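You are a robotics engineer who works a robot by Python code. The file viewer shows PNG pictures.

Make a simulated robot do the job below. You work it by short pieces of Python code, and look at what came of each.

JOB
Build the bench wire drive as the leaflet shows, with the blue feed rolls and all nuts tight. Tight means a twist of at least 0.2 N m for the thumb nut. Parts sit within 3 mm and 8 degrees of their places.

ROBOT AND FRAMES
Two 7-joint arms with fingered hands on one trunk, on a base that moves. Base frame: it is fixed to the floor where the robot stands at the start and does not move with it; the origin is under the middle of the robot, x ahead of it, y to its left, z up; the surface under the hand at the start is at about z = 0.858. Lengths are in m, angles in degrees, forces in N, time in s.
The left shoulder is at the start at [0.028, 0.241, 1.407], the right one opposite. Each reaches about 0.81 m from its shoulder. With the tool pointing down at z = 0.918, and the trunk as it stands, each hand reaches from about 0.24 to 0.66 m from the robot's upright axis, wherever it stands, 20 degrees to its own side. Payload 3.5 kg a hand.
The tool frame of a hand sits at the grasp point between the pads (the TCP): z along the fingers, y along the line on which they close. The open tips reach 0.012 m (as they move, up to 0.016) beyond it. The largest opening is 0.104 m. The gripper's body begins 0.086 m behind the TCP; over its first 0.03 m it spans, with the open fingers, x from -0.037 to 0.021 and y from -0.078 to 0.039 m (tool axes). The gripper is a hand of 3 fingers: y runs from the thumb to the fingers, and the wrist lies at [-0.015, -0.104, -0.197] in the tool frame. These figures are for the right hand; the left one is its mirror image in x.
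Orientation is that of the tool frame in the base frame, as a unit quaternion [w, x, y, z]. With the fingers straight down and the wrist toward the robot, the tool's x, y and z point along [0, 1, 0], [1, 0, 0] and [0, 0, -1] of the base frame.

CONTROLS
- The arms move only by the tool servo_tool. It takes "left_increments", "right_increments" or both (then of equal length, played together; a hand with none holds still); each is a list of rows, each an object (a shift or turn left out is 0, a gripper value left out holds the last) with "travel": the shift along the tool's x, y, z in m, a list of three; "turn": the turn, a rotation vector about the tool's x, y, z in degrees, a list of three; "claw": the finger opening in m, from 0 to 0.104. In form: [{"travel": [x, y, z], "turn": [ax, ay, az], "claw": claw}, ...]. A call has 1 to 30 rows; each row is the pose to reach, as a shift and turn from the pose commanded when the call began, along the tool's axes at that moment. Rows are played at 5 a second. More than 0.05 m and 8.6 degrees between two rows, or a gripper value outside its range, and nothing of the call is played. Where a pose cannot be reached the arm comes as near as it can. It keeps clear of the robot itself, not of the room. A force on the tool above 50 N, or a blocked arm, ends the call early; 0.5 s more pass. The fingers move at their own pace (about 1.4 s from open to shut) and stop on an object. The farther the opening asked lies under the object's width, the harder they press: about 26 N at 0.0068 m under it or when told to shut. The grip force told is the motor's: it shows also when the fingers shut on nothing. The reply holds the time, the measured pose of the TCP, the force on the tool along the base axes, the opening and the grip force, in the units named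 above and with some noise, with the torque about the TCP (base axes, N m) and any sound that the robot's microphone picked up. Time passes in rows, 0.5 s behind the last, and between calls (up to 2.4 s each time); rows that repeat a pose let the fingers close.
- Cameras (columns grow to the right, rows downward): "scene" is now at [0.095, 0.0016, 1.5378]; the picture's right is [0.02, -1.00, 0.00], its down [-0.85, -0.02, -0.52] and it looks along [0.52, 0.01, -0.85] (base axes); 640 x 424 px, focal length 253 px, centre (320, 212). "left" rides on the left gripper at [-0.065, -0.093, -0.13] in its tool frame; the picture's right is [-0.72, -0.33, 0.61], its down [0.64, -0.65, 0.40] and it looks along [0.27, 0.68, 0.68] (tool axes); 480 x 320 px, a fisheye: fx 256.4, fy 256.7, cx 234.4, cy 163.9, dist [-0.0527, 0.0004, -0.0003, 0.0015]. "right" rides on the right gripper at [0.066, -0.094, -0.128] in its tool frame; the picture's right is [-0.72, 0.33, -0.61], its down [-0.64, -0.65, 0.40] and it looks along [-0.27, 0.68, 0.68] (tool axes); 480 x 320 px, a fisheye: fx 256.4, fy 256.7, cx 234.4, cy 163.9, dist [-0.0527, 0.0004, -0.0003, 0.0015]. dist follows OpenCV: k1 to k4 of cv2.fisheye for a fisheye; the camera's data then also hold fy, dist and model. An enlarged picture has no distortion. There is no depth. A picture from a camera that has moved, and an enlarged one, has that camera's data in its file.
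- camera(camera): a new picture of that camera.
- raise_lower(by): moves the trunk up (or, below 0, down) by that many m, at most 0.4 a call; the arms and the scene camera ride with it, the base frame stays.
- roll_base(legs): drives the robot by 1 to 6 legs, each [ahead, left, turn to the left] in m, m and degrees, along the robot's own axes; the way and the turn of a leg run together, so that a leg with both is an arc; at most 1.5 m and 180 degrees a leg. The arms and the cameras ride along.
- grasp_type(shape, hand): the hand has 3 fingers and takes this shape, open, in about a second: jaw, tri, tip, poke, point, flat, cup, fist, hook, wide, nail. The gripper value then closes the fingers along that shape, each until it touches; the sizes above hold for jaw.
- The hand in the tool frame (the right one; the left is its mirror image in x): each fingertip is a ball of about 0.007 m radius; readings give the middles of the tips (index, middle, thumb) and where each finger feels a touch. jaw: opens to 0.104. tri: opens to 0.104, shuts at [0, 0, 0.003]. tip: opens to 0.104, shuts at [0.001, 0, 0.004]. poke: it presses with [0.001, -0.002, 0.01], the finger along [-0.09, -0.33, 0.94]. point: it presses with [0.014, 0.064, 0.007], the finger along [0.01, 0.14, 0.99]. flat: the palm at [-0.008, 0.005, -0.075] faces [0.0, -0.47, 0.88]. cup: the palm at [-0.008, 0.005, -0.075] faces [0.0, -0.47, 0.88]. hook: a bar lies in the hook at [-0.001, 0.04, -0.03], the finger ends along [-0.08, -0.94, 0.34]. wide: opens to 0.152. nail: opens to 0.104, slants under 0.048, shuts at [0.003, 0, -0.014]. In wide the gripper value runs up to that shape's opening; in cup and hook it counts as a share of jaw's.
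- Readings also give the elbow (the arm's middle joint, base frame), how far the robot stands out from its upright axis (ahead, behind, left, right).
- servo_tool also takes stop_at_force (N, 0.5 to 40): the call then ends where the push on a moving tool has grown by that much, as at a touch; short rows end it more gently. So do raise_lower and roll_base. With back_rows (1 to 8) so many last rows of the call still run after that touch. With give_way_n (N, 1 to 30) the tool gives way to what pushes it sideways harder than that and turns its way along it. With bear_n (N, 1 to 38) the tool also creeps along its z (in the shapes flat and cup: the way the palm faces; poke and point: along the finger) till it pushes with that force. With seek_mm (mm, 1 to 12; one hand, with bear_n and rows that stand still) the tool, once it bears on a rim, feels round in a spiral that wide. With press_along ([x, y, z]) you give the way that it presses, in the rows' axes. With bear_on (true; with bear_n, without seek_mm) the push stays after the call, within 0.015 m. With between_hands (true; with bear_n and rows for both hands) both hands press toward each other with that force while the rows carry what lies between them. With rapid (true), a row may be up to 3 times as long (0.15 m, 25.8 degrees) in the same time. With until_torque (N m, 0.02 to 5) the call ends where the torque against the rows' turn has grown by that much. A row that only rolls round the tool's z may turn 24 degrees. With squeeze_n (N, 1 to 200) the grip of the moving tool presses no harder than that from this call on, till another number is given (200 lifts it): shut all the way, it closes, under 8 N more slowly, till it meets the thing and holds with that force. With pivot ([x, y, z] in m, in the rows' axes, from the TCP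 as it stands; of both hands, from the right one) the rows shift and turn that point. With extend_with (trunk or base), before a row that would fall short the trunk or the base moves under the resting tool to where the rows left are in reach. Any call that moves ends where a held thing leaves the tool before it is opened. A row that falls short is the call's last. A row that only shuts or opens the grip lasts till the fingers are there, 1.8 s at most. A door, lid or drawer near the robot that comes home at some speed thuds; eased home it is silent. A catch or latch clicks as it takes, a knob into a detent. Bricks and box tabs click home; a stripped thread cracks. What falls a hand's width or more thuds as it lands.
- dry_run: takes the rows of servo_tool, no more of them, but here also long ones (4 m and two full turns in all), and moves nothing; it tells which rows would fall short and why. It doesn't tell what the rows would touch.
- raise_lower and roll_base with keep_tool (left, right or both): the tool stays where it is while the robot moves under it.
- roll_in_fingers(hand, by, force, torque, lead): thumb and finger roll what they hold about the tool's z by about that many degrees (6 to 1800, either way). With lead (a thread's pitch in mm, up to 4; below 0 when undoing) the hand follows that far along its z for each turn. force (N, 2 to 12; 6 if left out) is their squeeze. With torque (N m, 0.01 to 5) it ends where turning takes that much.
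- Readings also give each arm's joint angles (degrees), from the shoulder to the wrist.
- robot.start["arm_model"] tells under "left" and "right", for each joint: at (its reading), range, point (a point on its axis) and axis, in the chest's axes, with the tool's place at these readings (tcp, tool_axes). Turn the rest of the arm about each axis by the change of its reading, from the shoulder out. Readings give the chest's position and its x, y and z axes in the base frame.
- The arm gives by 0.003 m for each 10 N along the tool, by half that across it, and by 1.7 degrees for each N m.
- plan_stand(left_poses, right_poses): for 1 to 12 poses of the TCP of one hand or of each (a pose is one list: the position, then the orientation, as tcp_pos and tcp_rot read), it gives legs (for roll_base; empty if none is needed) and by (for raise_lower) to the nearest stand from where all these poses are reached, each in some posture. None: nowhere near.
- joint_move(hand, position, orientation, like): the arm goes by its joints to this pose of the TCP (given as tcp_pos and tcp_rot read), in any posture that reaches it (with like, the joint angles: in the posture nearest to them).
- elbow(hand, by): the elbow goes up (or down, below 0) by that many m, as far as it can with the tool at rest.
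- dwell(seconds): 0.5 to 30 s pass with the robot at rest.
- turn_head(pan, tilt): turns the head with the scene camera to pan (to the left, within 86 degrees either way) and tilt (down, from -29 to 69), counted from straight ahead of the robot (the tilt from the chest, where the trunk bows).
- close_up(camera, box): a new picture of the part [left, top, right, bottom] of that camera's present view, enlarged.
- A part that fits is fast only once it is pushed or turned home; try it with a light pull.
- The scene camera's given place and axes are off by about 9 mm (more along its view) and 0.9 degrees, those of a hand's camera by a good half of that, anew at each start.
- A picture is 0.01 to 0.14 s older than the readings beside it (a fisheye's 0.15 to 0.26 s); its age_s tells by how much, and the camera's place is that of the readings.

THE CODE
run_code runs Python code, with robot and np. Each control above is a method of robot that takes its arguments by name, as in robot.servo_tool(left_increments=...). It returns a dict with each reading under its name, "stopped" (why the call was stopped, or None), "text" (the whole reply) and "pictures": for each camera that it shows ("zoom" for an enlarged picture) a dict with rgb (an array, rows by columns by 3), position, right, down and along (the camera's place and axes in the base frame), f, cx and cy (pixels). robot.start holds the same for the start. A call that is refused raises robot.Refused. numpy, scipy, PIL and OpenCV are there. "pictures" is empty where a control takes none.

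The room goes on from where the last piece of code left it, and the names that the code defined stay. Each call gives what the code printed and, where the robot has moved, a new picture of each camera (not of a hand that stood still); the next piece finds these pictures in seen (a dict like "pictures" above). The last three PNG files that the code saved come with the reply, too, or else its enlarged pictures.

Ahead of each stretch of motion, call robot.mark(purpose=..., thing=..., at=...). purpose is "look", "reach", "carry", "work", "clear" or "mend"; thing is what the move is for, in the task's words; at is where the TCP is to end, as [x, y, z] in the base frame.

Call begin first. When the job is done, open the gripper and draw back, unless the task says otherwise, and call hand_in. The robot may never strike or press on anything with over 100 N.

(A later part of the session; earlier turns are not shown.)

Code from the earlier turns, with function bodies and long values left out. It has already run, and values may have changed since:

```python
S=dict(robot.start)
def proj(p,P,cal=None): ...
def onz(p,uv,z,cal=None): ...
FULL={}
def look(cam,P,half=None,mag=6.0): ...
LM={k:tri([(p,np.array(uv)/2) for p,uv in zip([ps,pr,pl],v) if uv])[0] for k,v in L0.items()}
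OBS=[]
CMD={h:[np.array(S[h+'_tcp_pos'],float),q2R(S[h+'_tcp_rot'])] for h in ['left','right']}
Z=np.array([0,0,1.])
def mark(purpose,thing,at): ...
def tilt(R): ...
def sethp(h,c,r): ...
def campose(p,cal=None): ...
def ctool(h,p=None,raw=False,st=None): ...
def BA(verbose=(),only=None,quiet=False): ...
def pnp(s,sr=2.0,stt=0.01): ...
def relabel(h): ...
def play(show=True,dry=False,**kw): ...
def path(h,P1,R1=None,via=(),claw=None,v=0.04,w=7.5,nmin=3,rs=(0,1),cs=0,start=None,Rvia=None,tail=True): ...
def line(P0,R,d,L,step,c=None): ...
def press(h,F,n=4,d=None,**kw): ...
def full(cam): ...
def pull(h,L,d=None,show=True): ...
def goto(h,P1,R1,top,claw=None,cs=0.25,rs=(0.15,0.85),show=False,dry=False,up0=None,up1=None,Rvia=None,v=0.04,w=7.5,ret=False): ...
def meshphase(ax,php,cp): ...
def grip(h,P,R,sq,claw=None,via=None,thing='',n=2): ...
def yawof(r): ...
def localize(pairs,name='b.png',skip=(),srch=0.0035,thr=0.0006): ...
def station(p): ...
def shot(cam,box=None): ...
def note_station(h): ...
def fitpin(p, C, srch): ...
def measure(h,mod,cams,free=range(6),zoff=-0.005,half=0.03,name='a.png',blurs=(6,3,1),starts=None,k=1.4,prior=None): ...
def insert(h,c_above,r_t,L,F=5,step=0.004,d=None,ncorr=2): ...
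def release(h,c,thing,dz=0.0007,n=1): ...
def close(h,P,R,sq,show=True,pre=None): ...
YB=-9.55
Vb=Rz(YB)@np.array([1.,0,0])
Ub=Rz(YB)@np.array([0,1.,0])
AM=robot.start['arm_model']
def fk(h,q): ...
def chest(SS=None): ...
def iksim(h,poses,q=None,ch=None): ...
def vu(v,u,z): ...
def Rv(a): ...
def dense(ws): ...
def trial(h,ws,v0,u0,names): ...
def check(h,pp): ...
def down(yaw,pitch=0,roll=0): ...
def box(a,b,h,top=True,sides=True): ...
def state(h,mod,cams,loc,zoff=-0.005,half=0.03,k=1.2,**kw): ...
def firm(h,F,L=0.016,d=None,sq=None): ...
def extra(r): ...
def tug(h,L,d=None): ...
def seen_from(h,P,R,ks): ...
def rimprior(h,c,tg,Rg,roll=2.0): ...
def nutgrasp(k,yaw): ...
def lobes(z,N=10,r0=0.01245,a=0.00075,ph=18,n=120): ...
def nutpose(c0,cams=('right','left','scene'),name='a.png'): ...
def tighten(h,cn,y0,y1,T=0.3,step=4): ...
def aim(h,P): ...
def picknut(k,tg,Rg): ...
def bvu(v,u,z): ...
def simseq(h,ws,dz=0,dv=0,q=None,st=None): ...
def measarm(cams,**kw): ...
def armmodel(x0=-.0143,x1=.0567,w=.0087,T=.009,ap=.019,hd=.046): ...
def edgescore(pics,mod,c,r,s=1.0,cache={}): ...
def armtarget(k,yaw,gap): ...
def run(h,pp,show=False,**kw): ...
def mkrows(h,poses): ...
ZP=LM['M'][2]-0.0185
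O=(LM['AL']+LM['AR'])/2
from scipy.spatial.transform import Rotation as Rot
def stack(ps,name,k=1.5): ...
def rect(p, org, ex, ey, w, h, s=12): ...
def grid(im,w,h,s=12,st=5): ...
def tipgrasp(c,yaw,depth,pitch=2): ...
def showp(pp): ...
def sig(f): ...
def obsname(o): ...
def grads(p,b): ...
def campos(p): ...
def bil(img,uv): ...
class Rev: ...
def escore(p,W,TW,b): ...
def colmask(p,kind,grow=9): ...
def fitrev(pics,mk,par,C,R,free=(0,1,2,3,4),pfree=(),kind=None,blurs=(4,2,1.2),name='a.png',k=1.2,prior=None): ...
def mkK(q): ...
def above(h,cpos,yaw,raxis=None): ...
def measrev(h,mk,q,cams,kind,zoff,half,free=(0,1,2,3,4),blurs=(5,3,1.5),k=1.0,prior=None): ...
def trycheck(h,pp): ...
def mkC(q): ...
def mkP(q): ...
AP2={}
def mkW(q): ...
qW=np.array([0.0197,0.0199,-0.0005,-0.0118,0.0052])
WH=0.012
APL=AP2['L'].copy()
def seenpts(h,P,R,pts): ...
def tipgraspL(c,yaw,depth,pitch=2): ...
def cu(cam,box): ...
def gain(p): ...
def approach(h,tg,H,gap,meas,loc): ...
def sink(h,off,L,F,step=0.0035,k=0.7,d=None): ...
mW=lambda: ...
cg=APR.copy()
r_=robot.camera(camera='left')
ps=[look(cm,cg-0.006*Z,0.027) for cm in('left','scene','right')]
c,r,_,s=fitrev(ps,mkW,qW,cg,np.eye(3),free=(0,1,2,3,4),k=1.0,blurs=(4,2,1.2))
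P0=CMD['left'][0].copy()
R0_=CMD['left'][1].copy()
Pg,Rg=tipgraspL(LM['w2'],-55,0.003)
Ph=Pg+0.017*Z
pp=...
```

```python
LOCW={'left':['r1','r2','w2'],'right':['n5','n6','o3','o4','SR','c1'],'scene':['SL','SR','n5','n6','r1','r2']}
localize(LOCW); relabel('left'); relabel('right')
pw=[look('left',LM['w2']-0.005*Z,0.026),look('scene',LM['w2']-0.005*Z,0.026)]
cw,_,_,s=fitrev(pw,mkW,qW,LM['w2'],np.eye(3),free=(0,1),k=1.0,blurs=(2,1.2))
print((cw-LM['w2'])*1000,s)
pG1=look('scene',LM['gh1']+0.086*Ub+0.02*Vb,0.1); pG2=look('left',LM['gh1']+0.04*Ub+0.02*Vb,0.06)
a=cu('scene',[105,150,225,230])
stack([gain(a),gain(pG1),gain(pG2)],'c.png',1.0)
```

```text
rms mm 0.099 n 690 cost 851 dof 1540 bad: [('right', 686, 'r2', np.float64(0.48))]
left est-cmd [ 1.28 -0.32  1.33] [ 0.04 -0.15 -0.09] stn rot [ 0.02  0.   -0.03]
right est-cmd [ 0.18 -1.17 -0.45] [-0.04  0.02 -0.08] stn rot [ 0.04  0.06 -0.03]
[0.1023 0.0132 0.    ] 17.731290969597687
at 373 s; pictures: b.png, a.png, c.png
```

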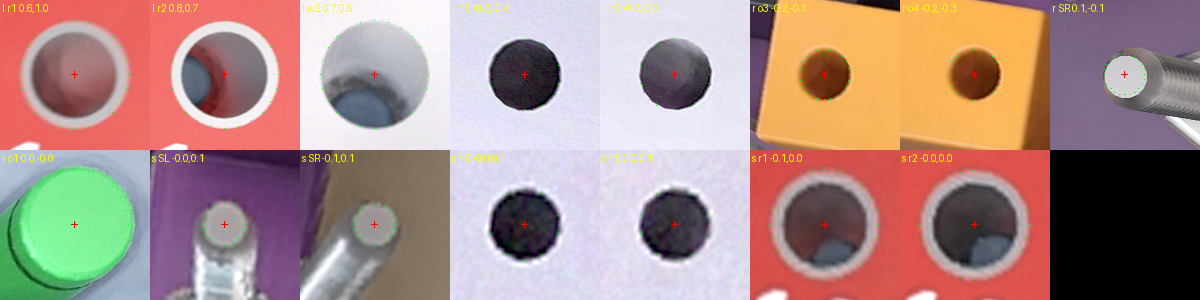

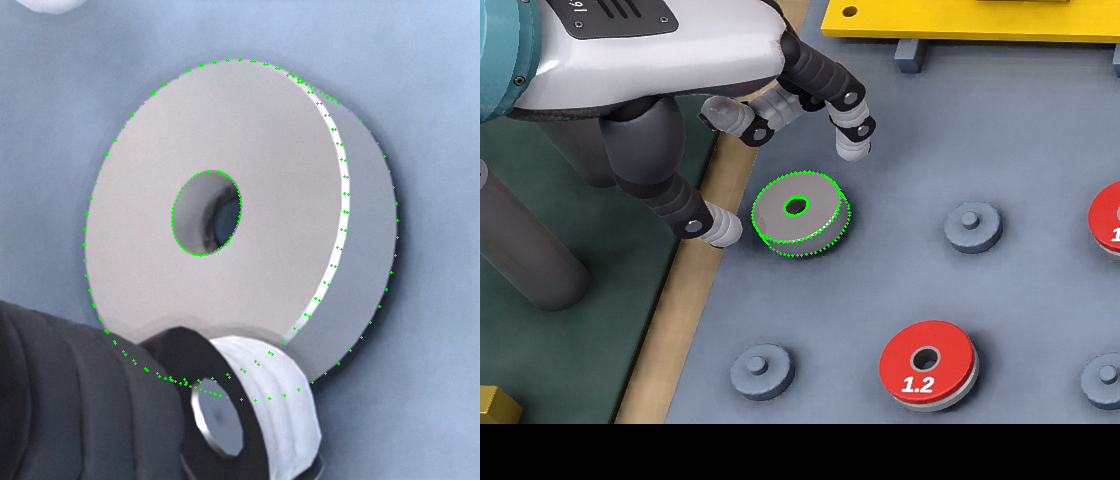

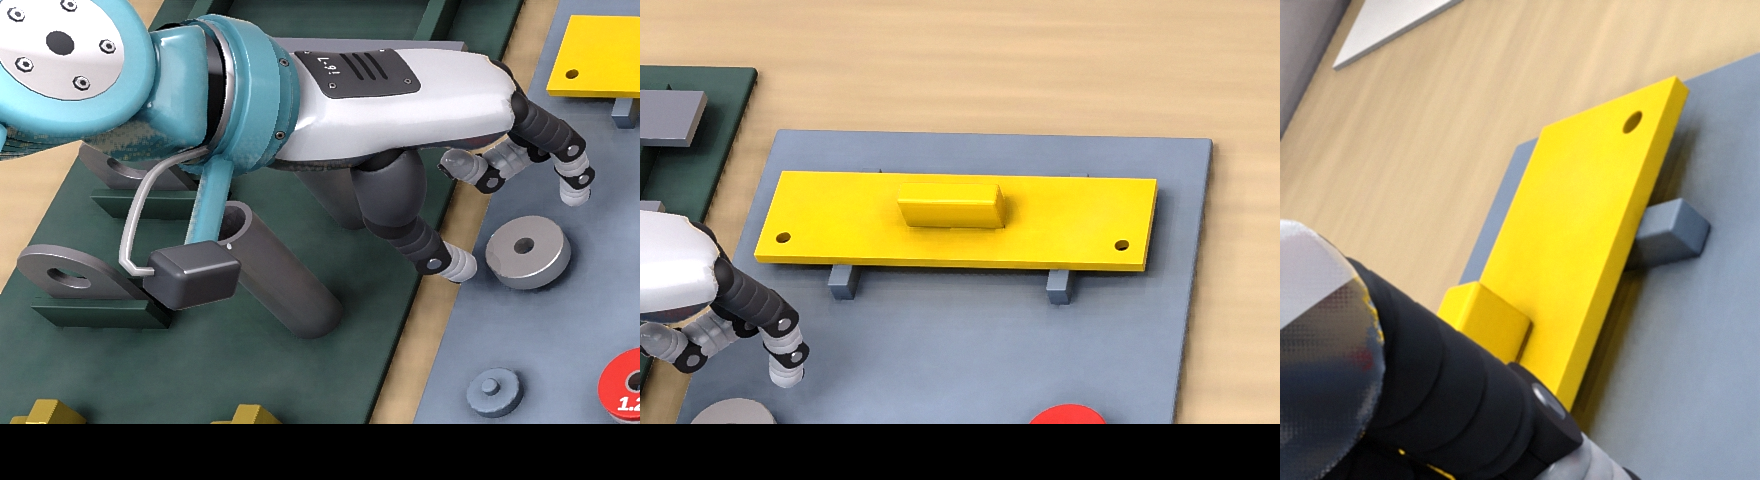

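```python
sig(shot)
pT=shot('scene',[105,150,225,230])
stack([gain(pT)],'a.png',2.0)
b=onz(pT,(311,312),0.857); print('front tube base',b)
for h in np.arange(0.06,0.13,0.01): print(h,proj(pT,b+h*Z))
b2=onz(pT,(352,205),0.857); print('rear tube base',b2)
Pc,Rc=ctool('left'); print('tcp',Pc,'cam',campos(FULL['left']), 'wrist',Pc+Rc@np.array([0.015,-0.104,-0.197]))
```

```text
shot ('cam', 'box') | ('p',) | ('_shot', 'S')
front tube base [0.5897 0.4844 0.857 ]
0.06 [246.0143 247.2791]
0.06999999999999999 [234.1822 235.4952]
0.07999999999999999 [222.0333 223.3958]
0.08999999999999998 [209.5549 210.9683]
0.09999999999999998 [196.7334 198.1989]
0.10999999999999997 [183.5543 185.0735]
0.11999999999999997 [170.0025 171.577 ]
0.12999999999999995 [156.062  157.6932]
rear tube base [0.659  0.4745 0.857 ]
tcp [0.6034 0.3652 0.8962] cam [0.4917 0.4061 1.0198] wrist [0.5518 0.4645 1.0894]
at 373 s; pictures: a.png
```

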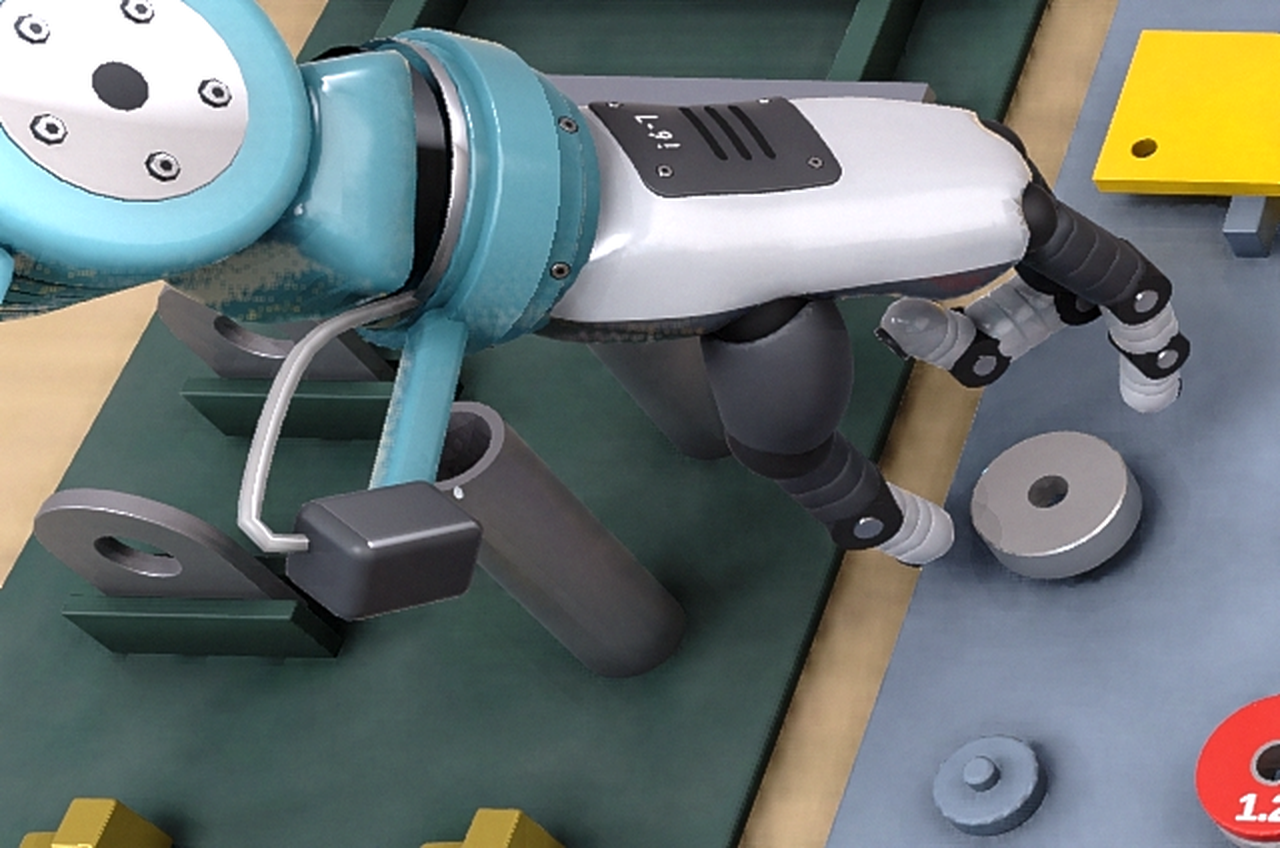

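```python
Pg,Rg=tipgraspL(cw,-55,0.0028)
mark('reach','grey roller',Pg)
run('left',path('left',Pg,Rg,v=0.007,nmin=5))
close('left',Pg,Rg,10)
localize({'left':['r1','r2']}); relabel('left')
pw=[look('left',cw-0.005*Z,0.026),look('scene',cw-0.005*Z,0.026)]
c,r,_,s=fitrev(pw,mkW,qW,cw,np.eye(3),free=(0,1,2,3,4),k=1.0,blurs=(3,1.5))
print((c-cw)*1000,tilt(r),s); sethp('left',c,r)
# re-measure the left pin from the waiting right camera and the head
pp_=[look(cm,APL-0.008*Z,0.016) for cm in('right','scene')]
c_,_,q,s=fitrev(pp_,mkP,[0.0048,0.00495,-0.0002,-0.0194],AP2['L'],np.eye(3),free=(0,1),name='c.png',k=1.0,blurs=(3,2,1.2))
print('pin moved',(c_-AP2['L'])*1000)
```

```text
check left: elbow u 0.590 z 1.161 ik err 0.1 end q [ 34.  51. -47.  74.  89. -44. -48.] margin [100.  74. 100.  67.  75.  71. 124.]
left 5 rows t 374.3 [0.6026, 0.367, 0.8765] F [-0.5, -0.2, -0.2] open 0.0505 0.1 []
grip 0.0348 9.5 F [-0.4, -0.7, 0.5] tips [[0.0018, 0.0223, 0.0042], [0.0089, -0.0037, -0.0543], [0.0003, -0.025, 0.0032]] touch [[0.0002, 0.0191, 0.0034], None, [0.0002, -0.0207, 0.0028]] None
rms mm 0.099 n 692 cost 855 dof 1547 bad: [('right', 686, 'r2', np.float64(0.48))]
left est-cmd [-0.48 -0.84 -0.99] [ 0.09 -0.3  -0.11] stn rot [-0.02 -0.01 -0.01]
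[-0.4786  0.2031  0.5117] (np.float64(0.34), np.float64(-0.64)) 15.373558178856229
in hand [-0.09 -1.   -0.83] tilt (np.float64(2.82), np.float64(0.21))
pin moved [-0.2638  0.7915  0.    ]
at 376 s; pictures: scene, left, b.png, a.png, c.png
```

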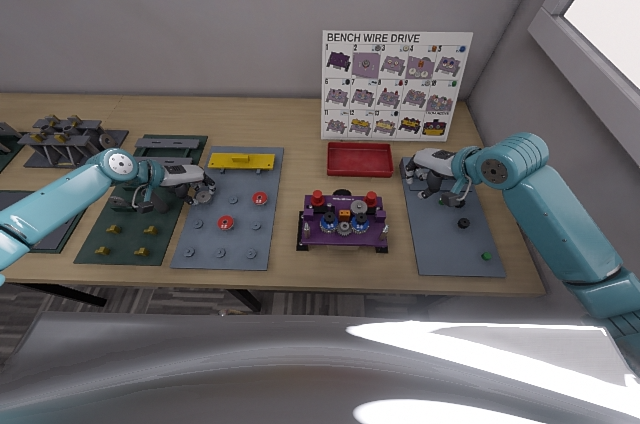

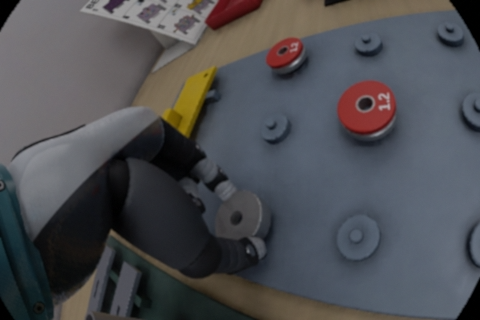

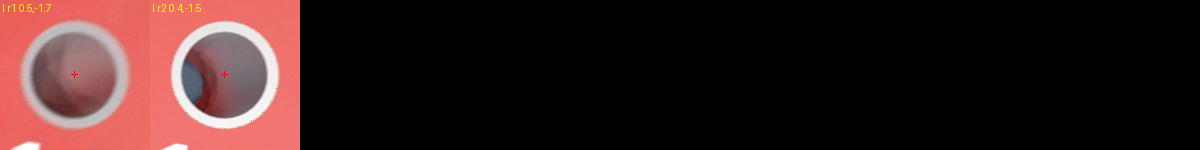

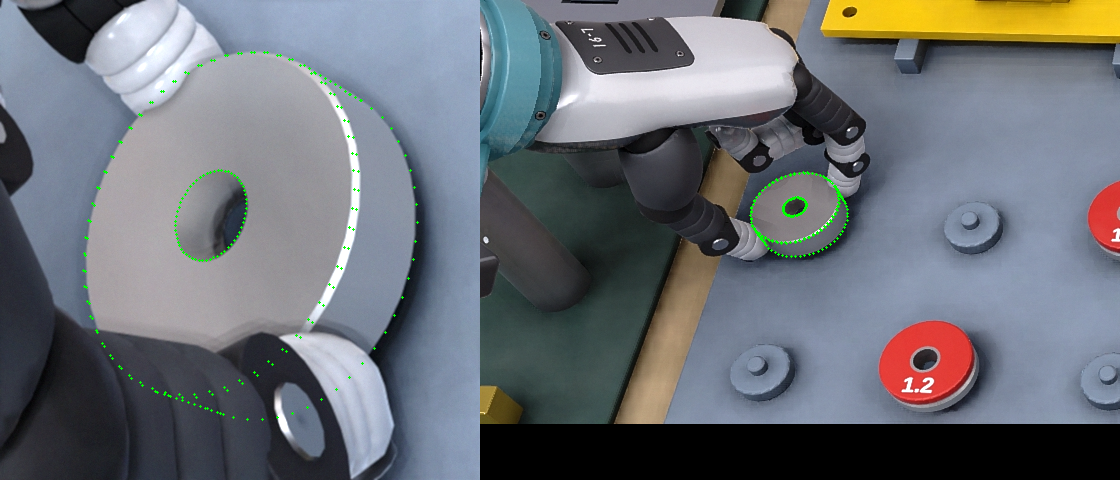

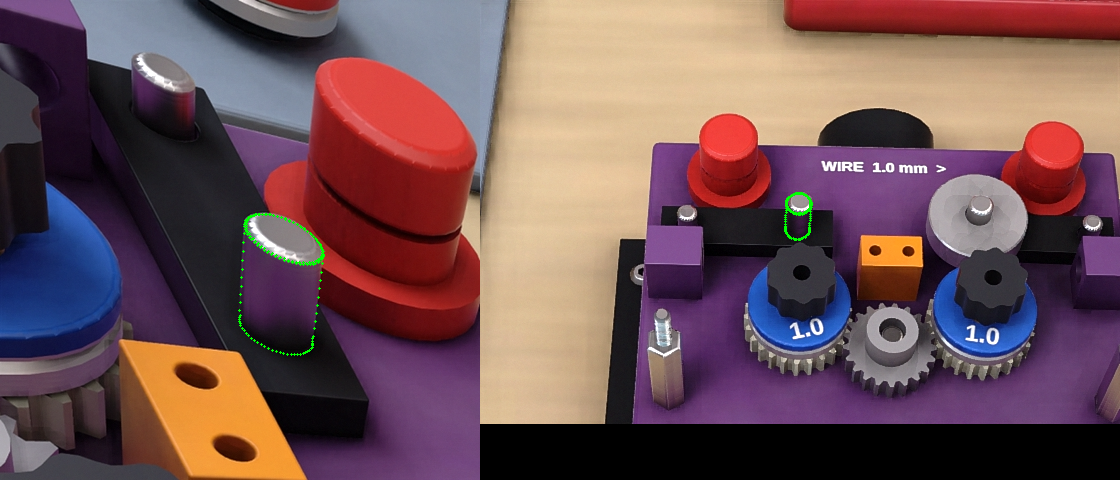

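```python
localize({'right':['n5','n6','o3','o4','SR','c1'],'scene':['SL','SR','n5','n6','r1','r2']})
pp_=[look(cm,APL-0.008*Z,0.016) for cm in('right','scene')]
c_,_,q,s=fitrev(pp_,mkP,[0.0048,0.00495,-0.0002,-0.0194],AP2['L'],np.eye(3),free=(0,1),name='c.png',k=1.0,blurs=(3,2,1.2))
print('pin moved',(c_-AP2['L'])*1000)
APL[:2]=(c_[:2]+AP2['L'][:2])/2
(P1,R1),rT=above('left',APL+(WH+0.004)*Z,YB-90)
pp=goto('left',aim('left',P1),R1,0.993,rs=(0.25,0.85),ret=True)
showp(pp)
mark('carry','grey roller',P1)
run('left',pp)
LOCW2={'left':['n5','n6','o3','o4','SR'],'right':['n5','n6','o3','SR','c1'],'scene':['SR','n6']}
localize(LOCW2); relabel('left')
c,r,ps=mW()
print('bottom off',np.round((c-WH*r[:,2]-APL)*1000,2))
```

```text
rms mm 0.099 n 704 cost 866 dof 1574 bad: [('right', 686, 'r2', np.float64(0.48))]
right est-cmd [ 0.02 -0.02  0.03] [0.   0.01 0.01] stn rot [ 0.05  0.05 -0.04]
pin moved [0.0367 0.111  0.    ]
[105. 385. 883.] -55.1 None
[105. 385. 899.] -55.1 None
[104. 383. 925.] -55.1 None
[101. 365. 956.] -55.1 None
[ 95. 332. 972.] -55.5 None
[ 88. 295. 980.] -58.5 None
[ 82. 258. 985.] -63.3 None
[ 75. 220. 987.] -68.2 None
[ 68. 183. 989.] -73.0 None
[ 61. 145. 989.] -77.9 None
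[ 54. 108. 988.] -82.7 None
[ 49.  77. 986.] -87.5 None
[ 45.  56. 983.] -92.4 None
[ 43.  42. 978.] -97.1 None
[ 42.  38. 971.] -99.4 None
[ 42.  38. 966.] -99.6 None
[ 42.  38. 965.] -99.6 None
[ 42.  38. 964.] -99.6 None
  check left: elbow u 0.447 z 1.146 ik err 0.2 end q [ 52.  20. -64.  87.  75. -63. -39.] margin [100.  43.  83.  41.  76.  51. 125.]
left 18 rows t 379.8 [0.4829, 0.0364, 0.9652] F [-0.6, 0.2, -1.2] open 0.0335 10.4 []
rms mm 0.098 n 716 cost 882 dof 1601 bad: [('right', 686, 'r2', np.float64(0.48))]
left est-cmd [ 0.61 -0.16  1.9 ] [-0.17  0.26  0.04] stn rot [ 0.04 -0.01  0.  ]
right est-cmd [0.03 0.11 0.02] [-0.04  0.04 -0.01] stn rot [-0.    0.05 -0.06]
part [0.4833 0.0355 0.9664] moved [-0.03 -0.07 -0.58] axis [ 0.23  0.68 57.29] score 20.10
in hand [-0.11 -0.96 -0.25] tilt (np.float64(2.32), np.float64(0.1))
bottom off [1.27 1.64 5.32]
at 380 s; pictures: scene, left, c.png, b.png, a.png
```

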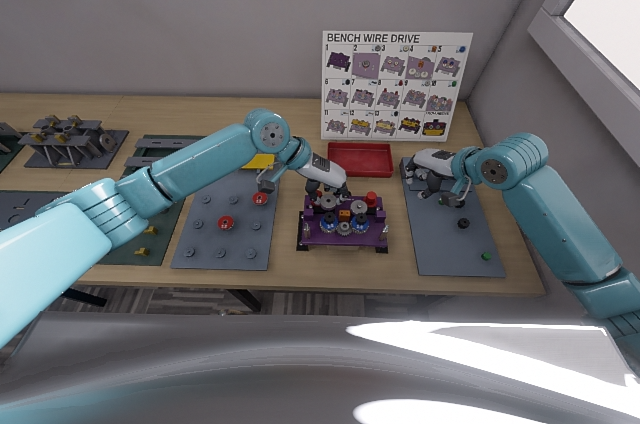

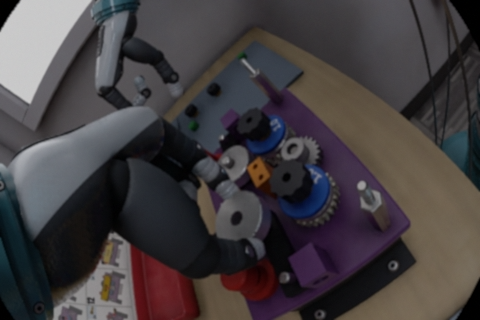

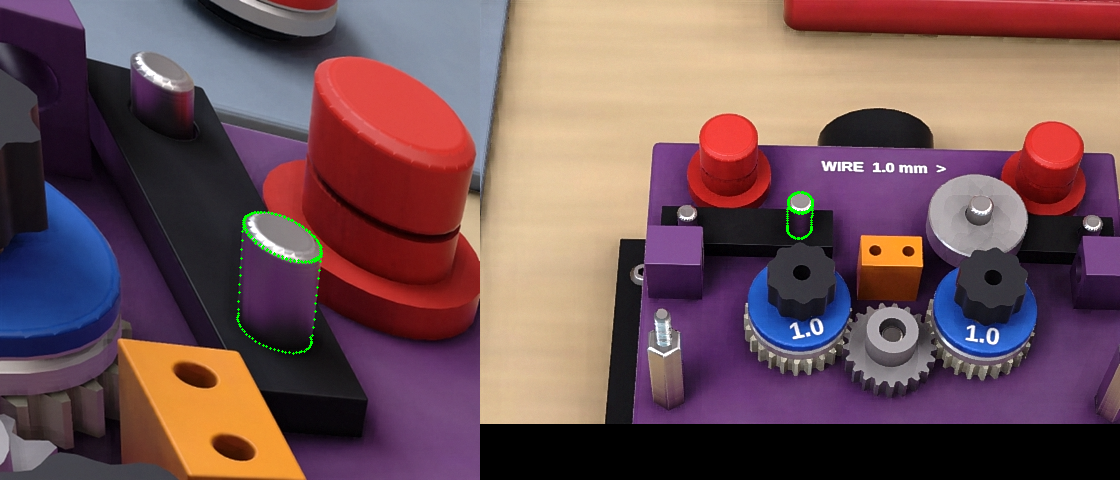

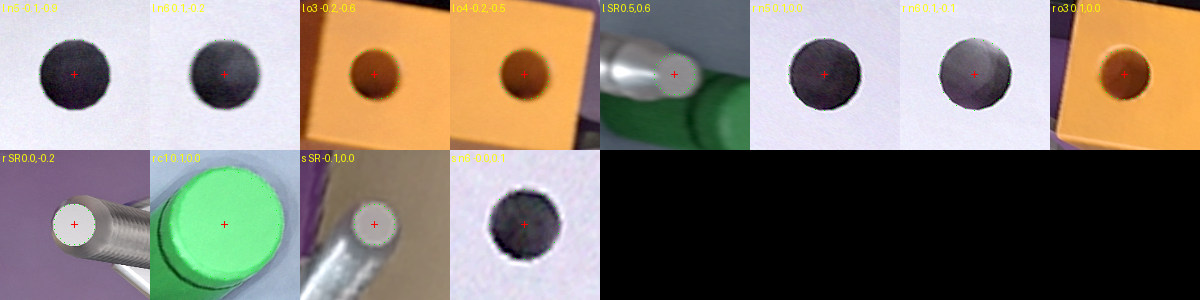

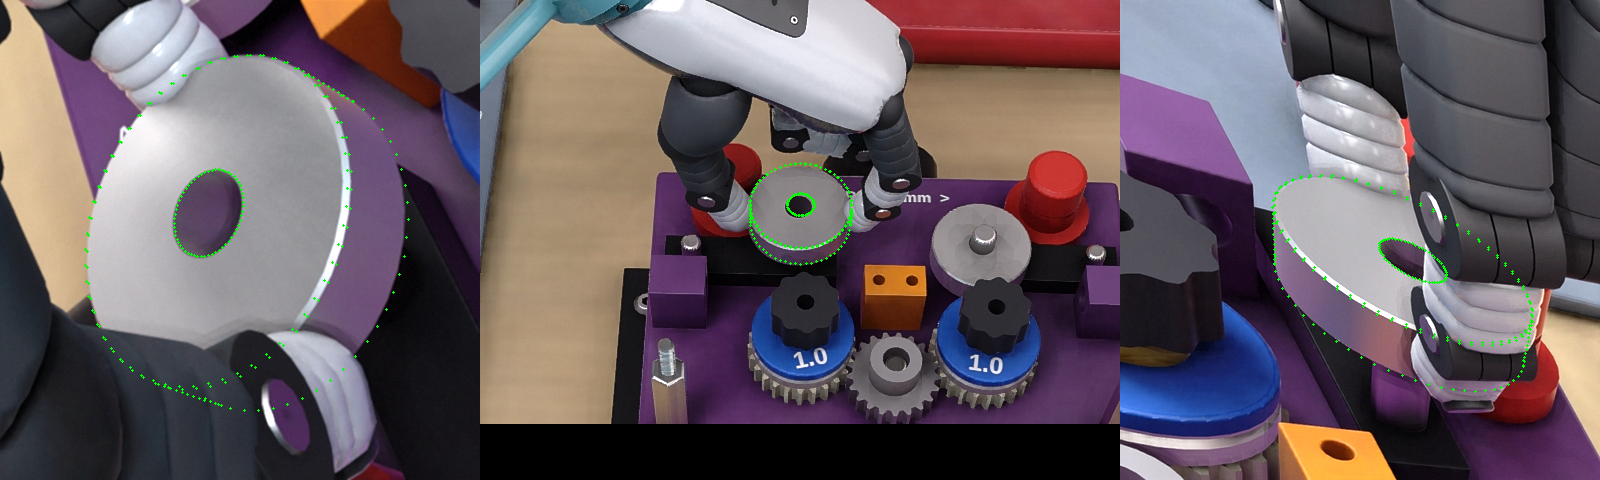

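```python
mark('carry','grey roller',CMD['left'][0]-0.023*Z)
c,r,off=approach('left',APL+0.0002*Vb,WH,0.0012,mW,LOCW2)
if np.linalg.norm(off[:2])<0.0013:
    sink('left',off,off[2]+0.0172,3,k=0.85)
    localize(LOCW2); relabel('left'); c,r,ps=mW()
    print('off',np.round((c-WH*r[:,2]-APL)*1000,2),'bottom above plate',(c[2]-WH-ZP)*1000)
```

```text
check left: elbow u 0.443 z 1.147 ik err 0.0 end q [ 52.  19. -64.  86.  74. -63. -39.] margin [118.  42.  83.  58.  89.  52. 133.]
left 3 rows t 380.7 [0.4819, 0.0333, 0.9608] F [0.2, 0.3, -0.9] open 0.0335 10.6 []
rms mm 0.098 n 728 cost 900 dof 1628 bad: [('right', 686, 'r2', np.float64(0.48))]
left est-cmd [-0.41  0.26 -1.25] [-0.05  0.15  0.01] stn rot [0.04 0.04 0.  ]
right est-cmd [ 0.04 -0.08 -0.1 ] [-0.    0.03  0.01] stn rot [ 0.03  0.04 -0.04]
part [0.4817 0.034  0.9609] moved [-0.08  0.03 -0.13] axis [ 0.96  0.26 57.29] score 24.63
in hand [-0.19 -0.98 -0.12] tilt (np.float64(1.98), np.float64(0.86))
bottom off [-0.69  0.24 -0.18] [0.2, 0.3, -0.9]
None [] [-0.3, 0.9, -0.9]
rms mm 0.141 n 740 cost 1001 dof 1655 bad: [('right', 686, 'r2', np.float64(0.48)), ('left', 1311, 'n6', np.float64(0.74)), ('left', 1314, 'SR', np.float64(2.68))]
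drop left SR 2.68
rms mm 0.098 n 739 cost 924 dof 1653 bad: [('right', 686, 'r2', np.float64(0.48))]
left est-cmd [ 0.57 -1.49  0.63] [-0.21  0.02  0.03] stn rot [ 0.09 -0.1  -0.03]
right est-cmd [ 0.05 -0.07 -0.  ] [-0.01  0.04  0.01] stn rot [ 0.03  0.04 -0.04]
part [0.4822 0.0331 0.9447] moved [-0.7   0.85  0.23] axis [ 1.09  0.92 57.28] score 16.97
in hand [-1.02 -1.69 -0.39] tilt (np.float64(1.51), np.float64(0.9))
off [ -0.06  -0.78 -16.34] bottom above plate 13.456170166972981
at 382 s; pictures: scene, left, b.png, a.png
```

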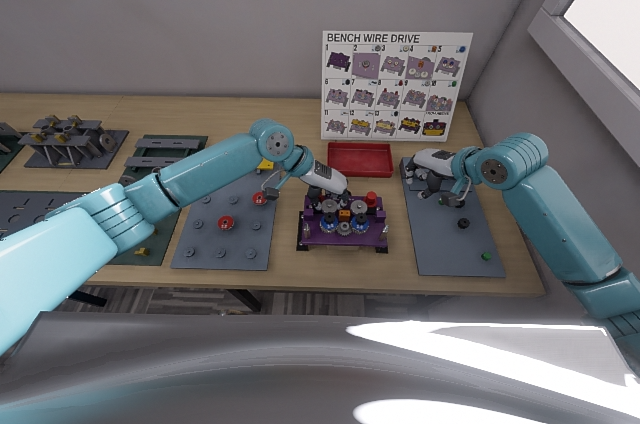

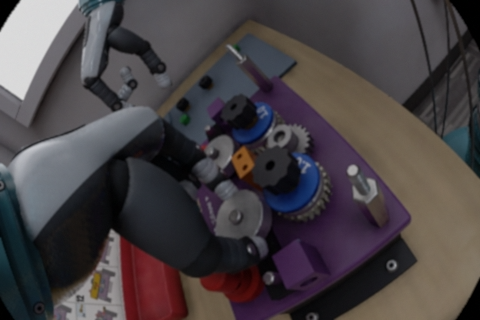

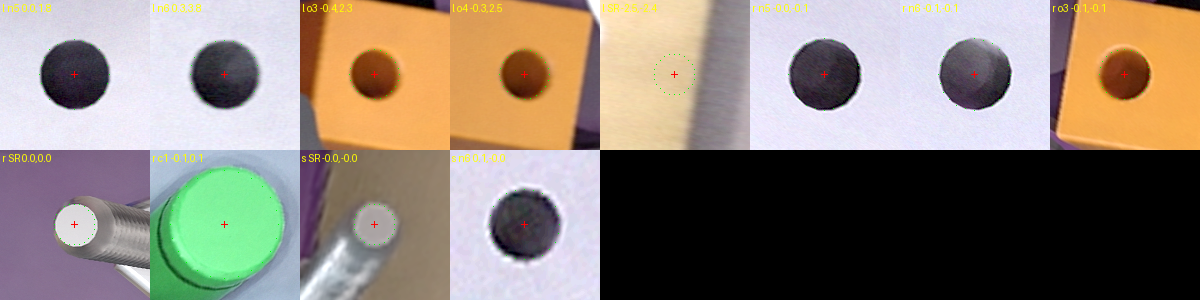

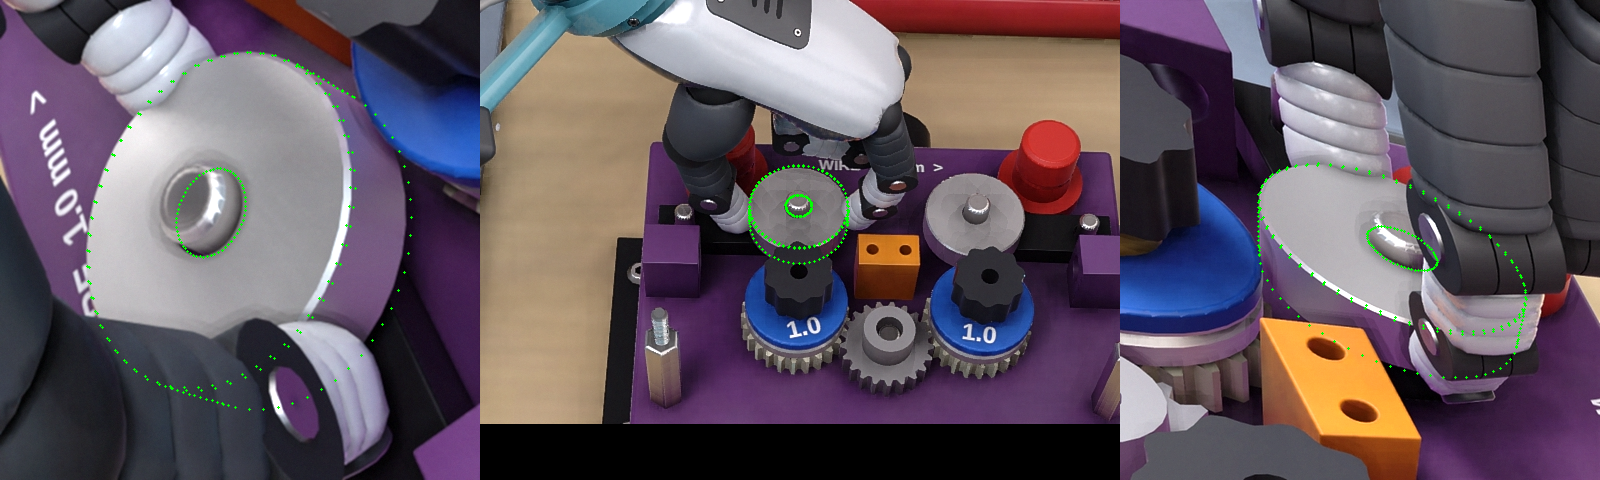

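```python
release('left',0.046,'grey roller',dz=-0.0008)
full('left');full('right');full('scene')
localize({'left':['n5','n6','o3','o4'],'right':['n5','n6','o3','SR','c1'],'scene':['SR','n6']}); relabel('left')
cg=APL.copy(); cg[2]=ZP+0.022
ps=[look(cm,cg-0.006*Z,0.027) for cm in('left','scene','right')]
c,r,_,s=fitrev(ps,mkW,qW,cg,np.eye(3),free=(0,1,2,3,4),k=1.0,blurs=(4,2,1.2))
print(np.round(np.r_[(c-O)@Vb,(c-O)@Ub,c[2]-ZP]*1000,2),np.degrees(r[:,2]),s); wL=c.copy()
print(S['left_fingertips'],S['left_touch'])
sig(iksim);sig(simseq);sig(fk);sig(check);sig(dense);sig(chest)
```

```text
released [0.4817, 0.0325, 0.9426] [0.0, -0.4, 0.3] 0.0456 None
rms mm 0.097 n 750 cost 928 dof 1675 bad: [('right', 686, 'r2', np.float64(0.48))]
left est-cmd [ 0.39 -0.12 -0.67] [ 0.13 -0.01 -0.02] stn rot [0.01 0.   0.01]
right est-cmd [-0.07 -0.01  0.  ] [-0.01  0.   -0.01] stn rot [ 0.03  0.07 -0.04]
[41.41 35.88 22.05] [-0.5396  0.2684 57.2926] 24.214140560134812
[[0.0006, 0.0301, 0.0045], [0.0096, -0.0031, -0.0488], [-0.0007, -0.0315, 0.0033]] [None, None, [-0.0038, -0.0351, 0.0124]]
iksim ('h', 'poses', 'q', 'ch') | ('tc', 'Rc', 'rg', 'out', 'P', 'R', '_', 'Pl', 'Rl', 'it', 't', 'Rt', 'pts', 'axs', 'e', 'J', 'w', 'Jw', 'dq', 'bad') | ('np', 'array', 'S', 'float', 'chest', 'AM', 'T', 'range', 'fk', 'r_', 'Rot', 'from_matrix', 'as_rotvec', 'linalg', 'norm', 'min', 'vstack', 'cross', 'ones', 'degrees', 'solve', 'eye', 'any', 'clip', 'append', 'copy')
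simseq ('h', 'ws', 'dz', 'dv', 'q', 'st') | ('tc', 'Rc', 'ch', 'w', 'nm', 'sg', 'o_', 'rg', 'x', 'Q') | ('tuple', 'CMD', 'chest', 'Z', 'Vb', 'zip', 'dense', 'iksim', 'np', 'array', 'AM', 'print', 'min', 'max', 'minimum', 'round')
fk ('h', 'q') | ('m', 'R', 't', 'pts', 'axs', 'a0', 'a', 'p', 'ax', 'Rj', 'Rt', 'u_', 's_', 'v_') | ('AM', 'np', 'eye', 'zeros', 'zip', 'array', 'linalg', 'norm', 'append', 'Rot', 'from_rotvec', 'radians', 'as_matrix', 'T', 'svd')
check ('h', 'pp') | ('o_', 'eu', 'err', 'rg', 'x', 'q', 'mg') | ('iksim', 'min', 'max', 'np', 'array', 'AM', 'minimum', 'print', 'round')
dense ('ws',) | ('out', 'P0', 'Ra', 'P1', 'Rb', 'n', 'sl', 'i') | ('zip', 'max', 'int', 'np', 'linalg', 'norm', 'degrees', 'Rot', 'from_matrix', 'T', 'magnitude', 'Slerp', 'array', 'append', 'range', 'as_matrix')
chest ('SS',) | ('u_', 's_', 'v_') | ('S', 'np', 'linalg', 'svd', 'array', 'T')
at 384 s; pictures: scene, left, b.png, a.png
```

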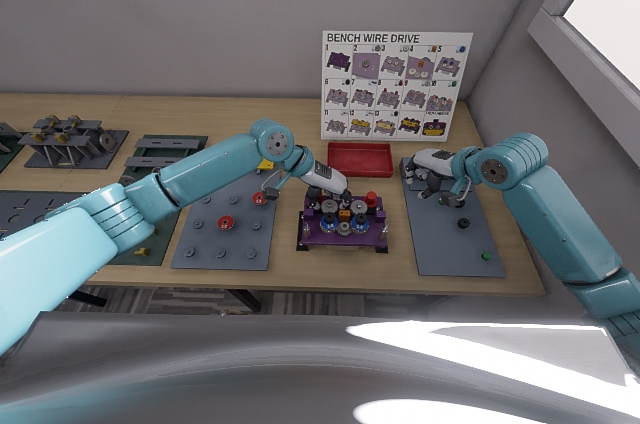

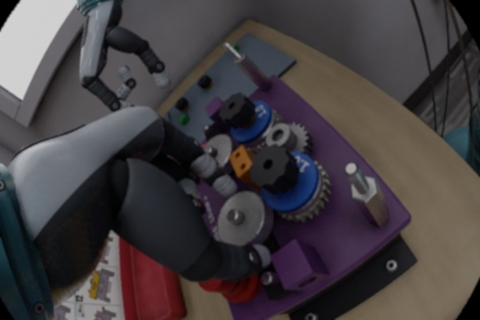

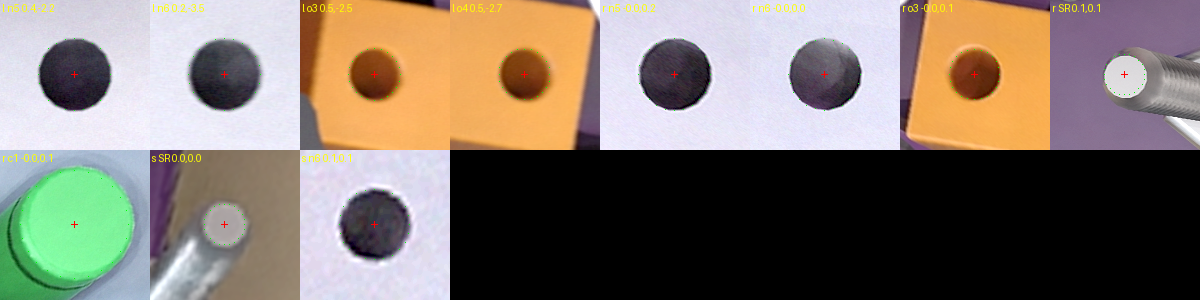

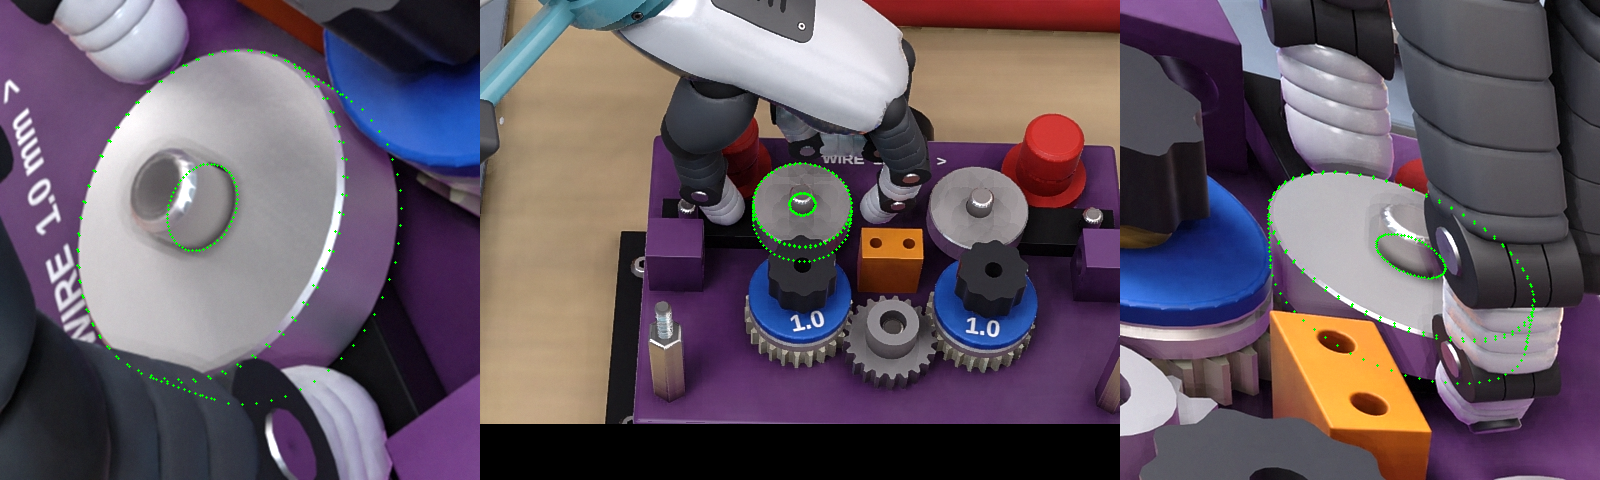

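```python
o_=iksim('right',[(CMD['right'][0],CMD['right'][1])]); print(o_[0] if len(o_)<3 else len(o_)); print(AM['right'].keys()); print(AM['right']['range'] if 'range' in AM['right'] else [ (k,str(v)[:200]) for k,v in AM['right'].items()])
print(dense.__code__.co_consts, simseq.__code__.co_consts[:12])
```

```text
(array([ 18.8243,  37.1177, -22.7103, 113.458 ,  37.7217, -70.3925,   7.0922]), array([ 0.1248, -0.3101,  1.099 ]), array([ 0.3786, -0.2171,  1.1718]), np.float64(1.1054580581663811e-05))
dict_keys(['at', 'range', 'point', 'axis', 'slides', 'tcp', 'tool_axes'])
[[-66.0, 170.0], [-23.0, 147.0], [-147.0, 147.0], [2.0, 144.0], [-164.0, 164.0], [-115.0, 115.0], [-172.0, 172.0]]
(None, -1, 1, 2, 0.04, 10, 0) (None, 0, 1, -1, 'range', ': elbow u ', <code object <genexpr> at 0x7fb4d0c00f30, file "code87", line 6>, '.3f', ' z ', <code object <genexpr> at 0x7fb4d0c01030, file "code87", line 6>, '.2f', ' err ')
at 384 s; pictures: none, as the robot has not moved
```

```python
RG=np.array(AM['right']['range'])
def Rg_(g,y,a):
    g=np.array(g,float);y=np.array(y,float);y=y-(y@g)*g;y/=np.linalg.norm(y);m=np.cross(y,g);a=np.radians(a)
    x=np.sin(a)*g+np.cos(a)*m;z=np.cos(a)*g-np.sin(a)*m
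    return np.c_[x,y,z]
HS=np.array([[0,-0.016,0.003,0.0085],[0,-0.0265,-0.018,0.0095],[0,-0.042,-0.045,0.016],[0,-0.055,-0.075,0.022],[0,0.016,0.004,0.0085],[0,0.028,-0.012,0.009],[0,0.04,-0.03,0.01],[0,0.035,-0.07,0.015],[-0.009,-0.003,-0.054,0.009],[-0.013,0.025,-0.04,0.01],[-0.008,0.005,-0.095,0.025],[-0.008,-0.04,-0.12,0.03],[-0.015,-0.08,-0.155,0.045],[-0.015,-0.104,-0.197,0.05],[0.066,-0.094,-0.128,0.025]])
def simr(ws,q=None,st=None):
    st=st or (CMD['right'][0],CMD['right'][1])
    o=iksim('right',dense([st]+ws),q=q)
    Q=np.array([x[0] for x in o]);mg=np.minimum(Q-RG[:,0],RG[:,1]-Q).min(0)
    return dict(mg=mg,eu=min((x[1]-O)@Ub for x in o),wu=min((x[2]-O)@Ub for x in o),err=max(x[3] for x in o),q=Q[-1],el=o[-1][1])
def hv(yaw): return np.array([np.cos(np.radians(yaw)),np.sin(np.radians(yaw)),0])
print('PICKS')
picks={}
for k in ('z1','z2'):
  for a in (-60,-45,-30,0,30,45):
    out=[]
    for yaw in (-100,-70,-40,-10,20,50):
        R=Rg_(-Z,hv(yaw),a);P=LM[k]-0.005*Z
        d=simr([(P+0.05*Z,R),(P,R),(P+0.05*Z,R)])
        hs=P+HS[:,:3]@R.T; umin=((hs-O)@Ub-HS[:,3]).min()
        picks[k,a,yaw]=(d,P,R)
        out.append('%4d: m%3.0f eu%4.0f hu%4.0f%s'%(yaw,d['mg'].min(),d['eu']*1000,umin*1000,' X' if d['err']>0.001 else '  '))
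    print(k,a,' | '.join(out))
```

```text
PICKS
Traceback (most recent call last):
  File "code153", line 20, in <module>
    d=simr([(P+0.05*Z,R),(P,R),(P+0.05*Z,R)])
  File "code153", line 9, in simr
    o=iksim('right',dense([st]+ws),q=q)
  File "code50", line 21, in iksim
    Pl=Rc.T@(P-tc); Rl=Rc.T@R
             ~^~~
ValueError: setting an array element with a sequence. The requested array has an inhomogeneous shape after 2 dimensions. The detected shape was (2, 3) + inhomogeneous part.
at 384 s; pictures: none, as the robot has not moved
```

```python
from scipy.spatial.transform import Slerp
def dens(ws):
    out=[]
    for (P0,Ra),(P1,Rb) in zip(ws[:-1],ws[1:]):
        n=max(1,int(np.linalg.norm(P1-P0)/0.03)+1,int(np.degrees(Rot.from_matrix(Ra.T@Rb).magnitude())/8)+1)
        sl=Slerp([0,1],Rot.from_matrix([Ra,Rb]))
        for i in range(1,n+1): out.append((P0+(P1-P0)*i/n,sl(i/n).as_matrix(),None))
    return out
def simr(ws,q=None,st=None,h='right'):
    st=st or (CMD[h][0],CMD[h][1])
    o=iksim(h,dens([st]+ws),q=q);rg=np.array(AM[h]['range'])
    Q=np.array([x[0] for x in o]);mg=np.minimum(Q-rg[:,0],rg[:,1]-Q).min(0)
    return dict(mg=mg,eu=min((x[1]-O)@Ub for x in o),wu=min((x[2]-O)@Ub for x in o),err=max(x[3] for x in o),q=Q[-1],el=o[-1][1])
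picks={}
for k in ('z1','z2'):
  for a in (-60,-45,-30,0,30,45):
    out=[]
    for yaw in (-100,-70,-40,-10,20,50):
        R=Rg_(-Z,hv(yaw),a);P=LM[k]-0.005*Z
        d=simr([(P+0.05*Z,R),(P,R),(P+0.05*Z,R)])
        hs=P+HS[:,:3]@R.T; umin=((hs-O)@Ub-HS[:,3]).min()
        picks[k,a,yaw]=(d,P,R)
        out.append('%4d: m%3.0f eu%4.0f hu%4.0f%s'%(yaw,d['mg'].min(),d['eu']*1000,umin*1000,' X' if d['err']>0.001 else '  '))
    print(k,a,' | '.join(out))
```

```text
z1 -60 -100: m  0 eu-356 hu-280   |  -70: m 13 eu-357 hu-305   |  -40: m 34 eu-359 hu-381   |  -10: m 15 eu-360 hu-457 X |   20: m 19 eu-361 hu-486 X |   50: m 10 eu-362 hu-460 X
z1 -45 -100: m  7 eu-355 hu-280   |  -70: m 19 eu-355 hu-300   |  -40: m 35 eu-356 hu-356   |  -10: m 15 eu-358 hu-429 X |   20: m 14 eu-359 hu-462 X |   50: m 10 eu-362 hu-445 X
z1 -30 -100: m 16 eu-353 hu-280   |  -70: m 25 eu-353 hu-293   |  -40: m 35 eu-353 hu-323   |  -10: m 38 eu-355 hu-390   |   20: m 12 eu-359 hu-428 X |   50: m 21 eu-361 hu-426 X
z1 0 -100: m 17 eu-350 hu-280 X |  -70: m 25 eu-349 hu-275   |  -40: m 34 eu-349 hu-264   |  -10: m 36 eu-352 hu-294   |   20: m 38 eu-357 hu-344   |   50: m 11 eu-362 hu-377 X
z1 30 -100: m 14 eu-349 hu-280 X |  -70: m 12 eu-347 hu-267 X |  -40: m 11 eu-347 hu-248 X |  -10: m 35 eu-348 hu-240   |   20: m 35 eu-355 hu-258   |   50: m 36 eu-362 hu-326  
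z1 45 -100: m 10 eu-347 hu-280 X |  -70: m 15 eu-347 hu-264 X |  -40: m 19 eu-347 hu-249 X |  -10: m 30 eu-348 hu-241   |   20: m 34 eu-354 hu-248   |   50: m 34 eu-362 hu-304  
z2 -60 -100: m  1 eu-359 hu-360   |  -70: m 24 eu-361 hu-385   |  -40: m 31 eu-363 hu-461   |  -10: m 14 eu-365 hu-537 X |   20: m 11 eu-366 hu-566 X |   50: m 15 eu-366 hu-540 X
z2 -45 -100: m 12 eu-358 hu-360   |  -70: m 28 eu-359 hu-380   |  -40: m 35 eu-361 hu-436   |  -10: m 20 eu-364 hu-509 X |   20: m 17 eu-366 hu-542 X |   50: m 13 eu-367 hu-526 X
z2 -30 -100: m 23 eu-356 hu-360   |  -70: m 32 eu-357 hu-373   |  -40: m 35 eu-359 hu-403   |  -10: m 14 eu-363 hu-471 X |   20: m 16 eu-366 hu-508 X |   50: m 20 eu-367 hu-506 X
z2 0 -100: m 13 eu-353 hu-360 X |  -70: m 32 eu-354 hu-355   |  -40: m 34 eu-355 hu-344   |  -10: m 35 eu-360 hu-374   |   20: m 23 eu-365 hu-424   |   50: m 19 eu-370 hu-457 X
z2 30 -100: m 11 eu-352 hu-360 X |  -70: m 20 eu-351 hu-347 X |  -40: m 13 eu-353 hu-328 X |  -10: m 34 eu-357 hu-321   |   20: m 34 eu-362 hu-338   |   50: m 35 eu-377 hu-406  
z2 45 -100: m 11 eu-350 hu-360 X |  -70: m 19 eu-351 hu-344 X |  -40: m 18 eu-352 hu-329 X |  -10: m 33 eu-356 hu-321   |   20: m 34 eu-362 hu-328   |   50: m 34 eu-385 hu-384
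at 384 s; pictures: none, as the robot has not moved
```

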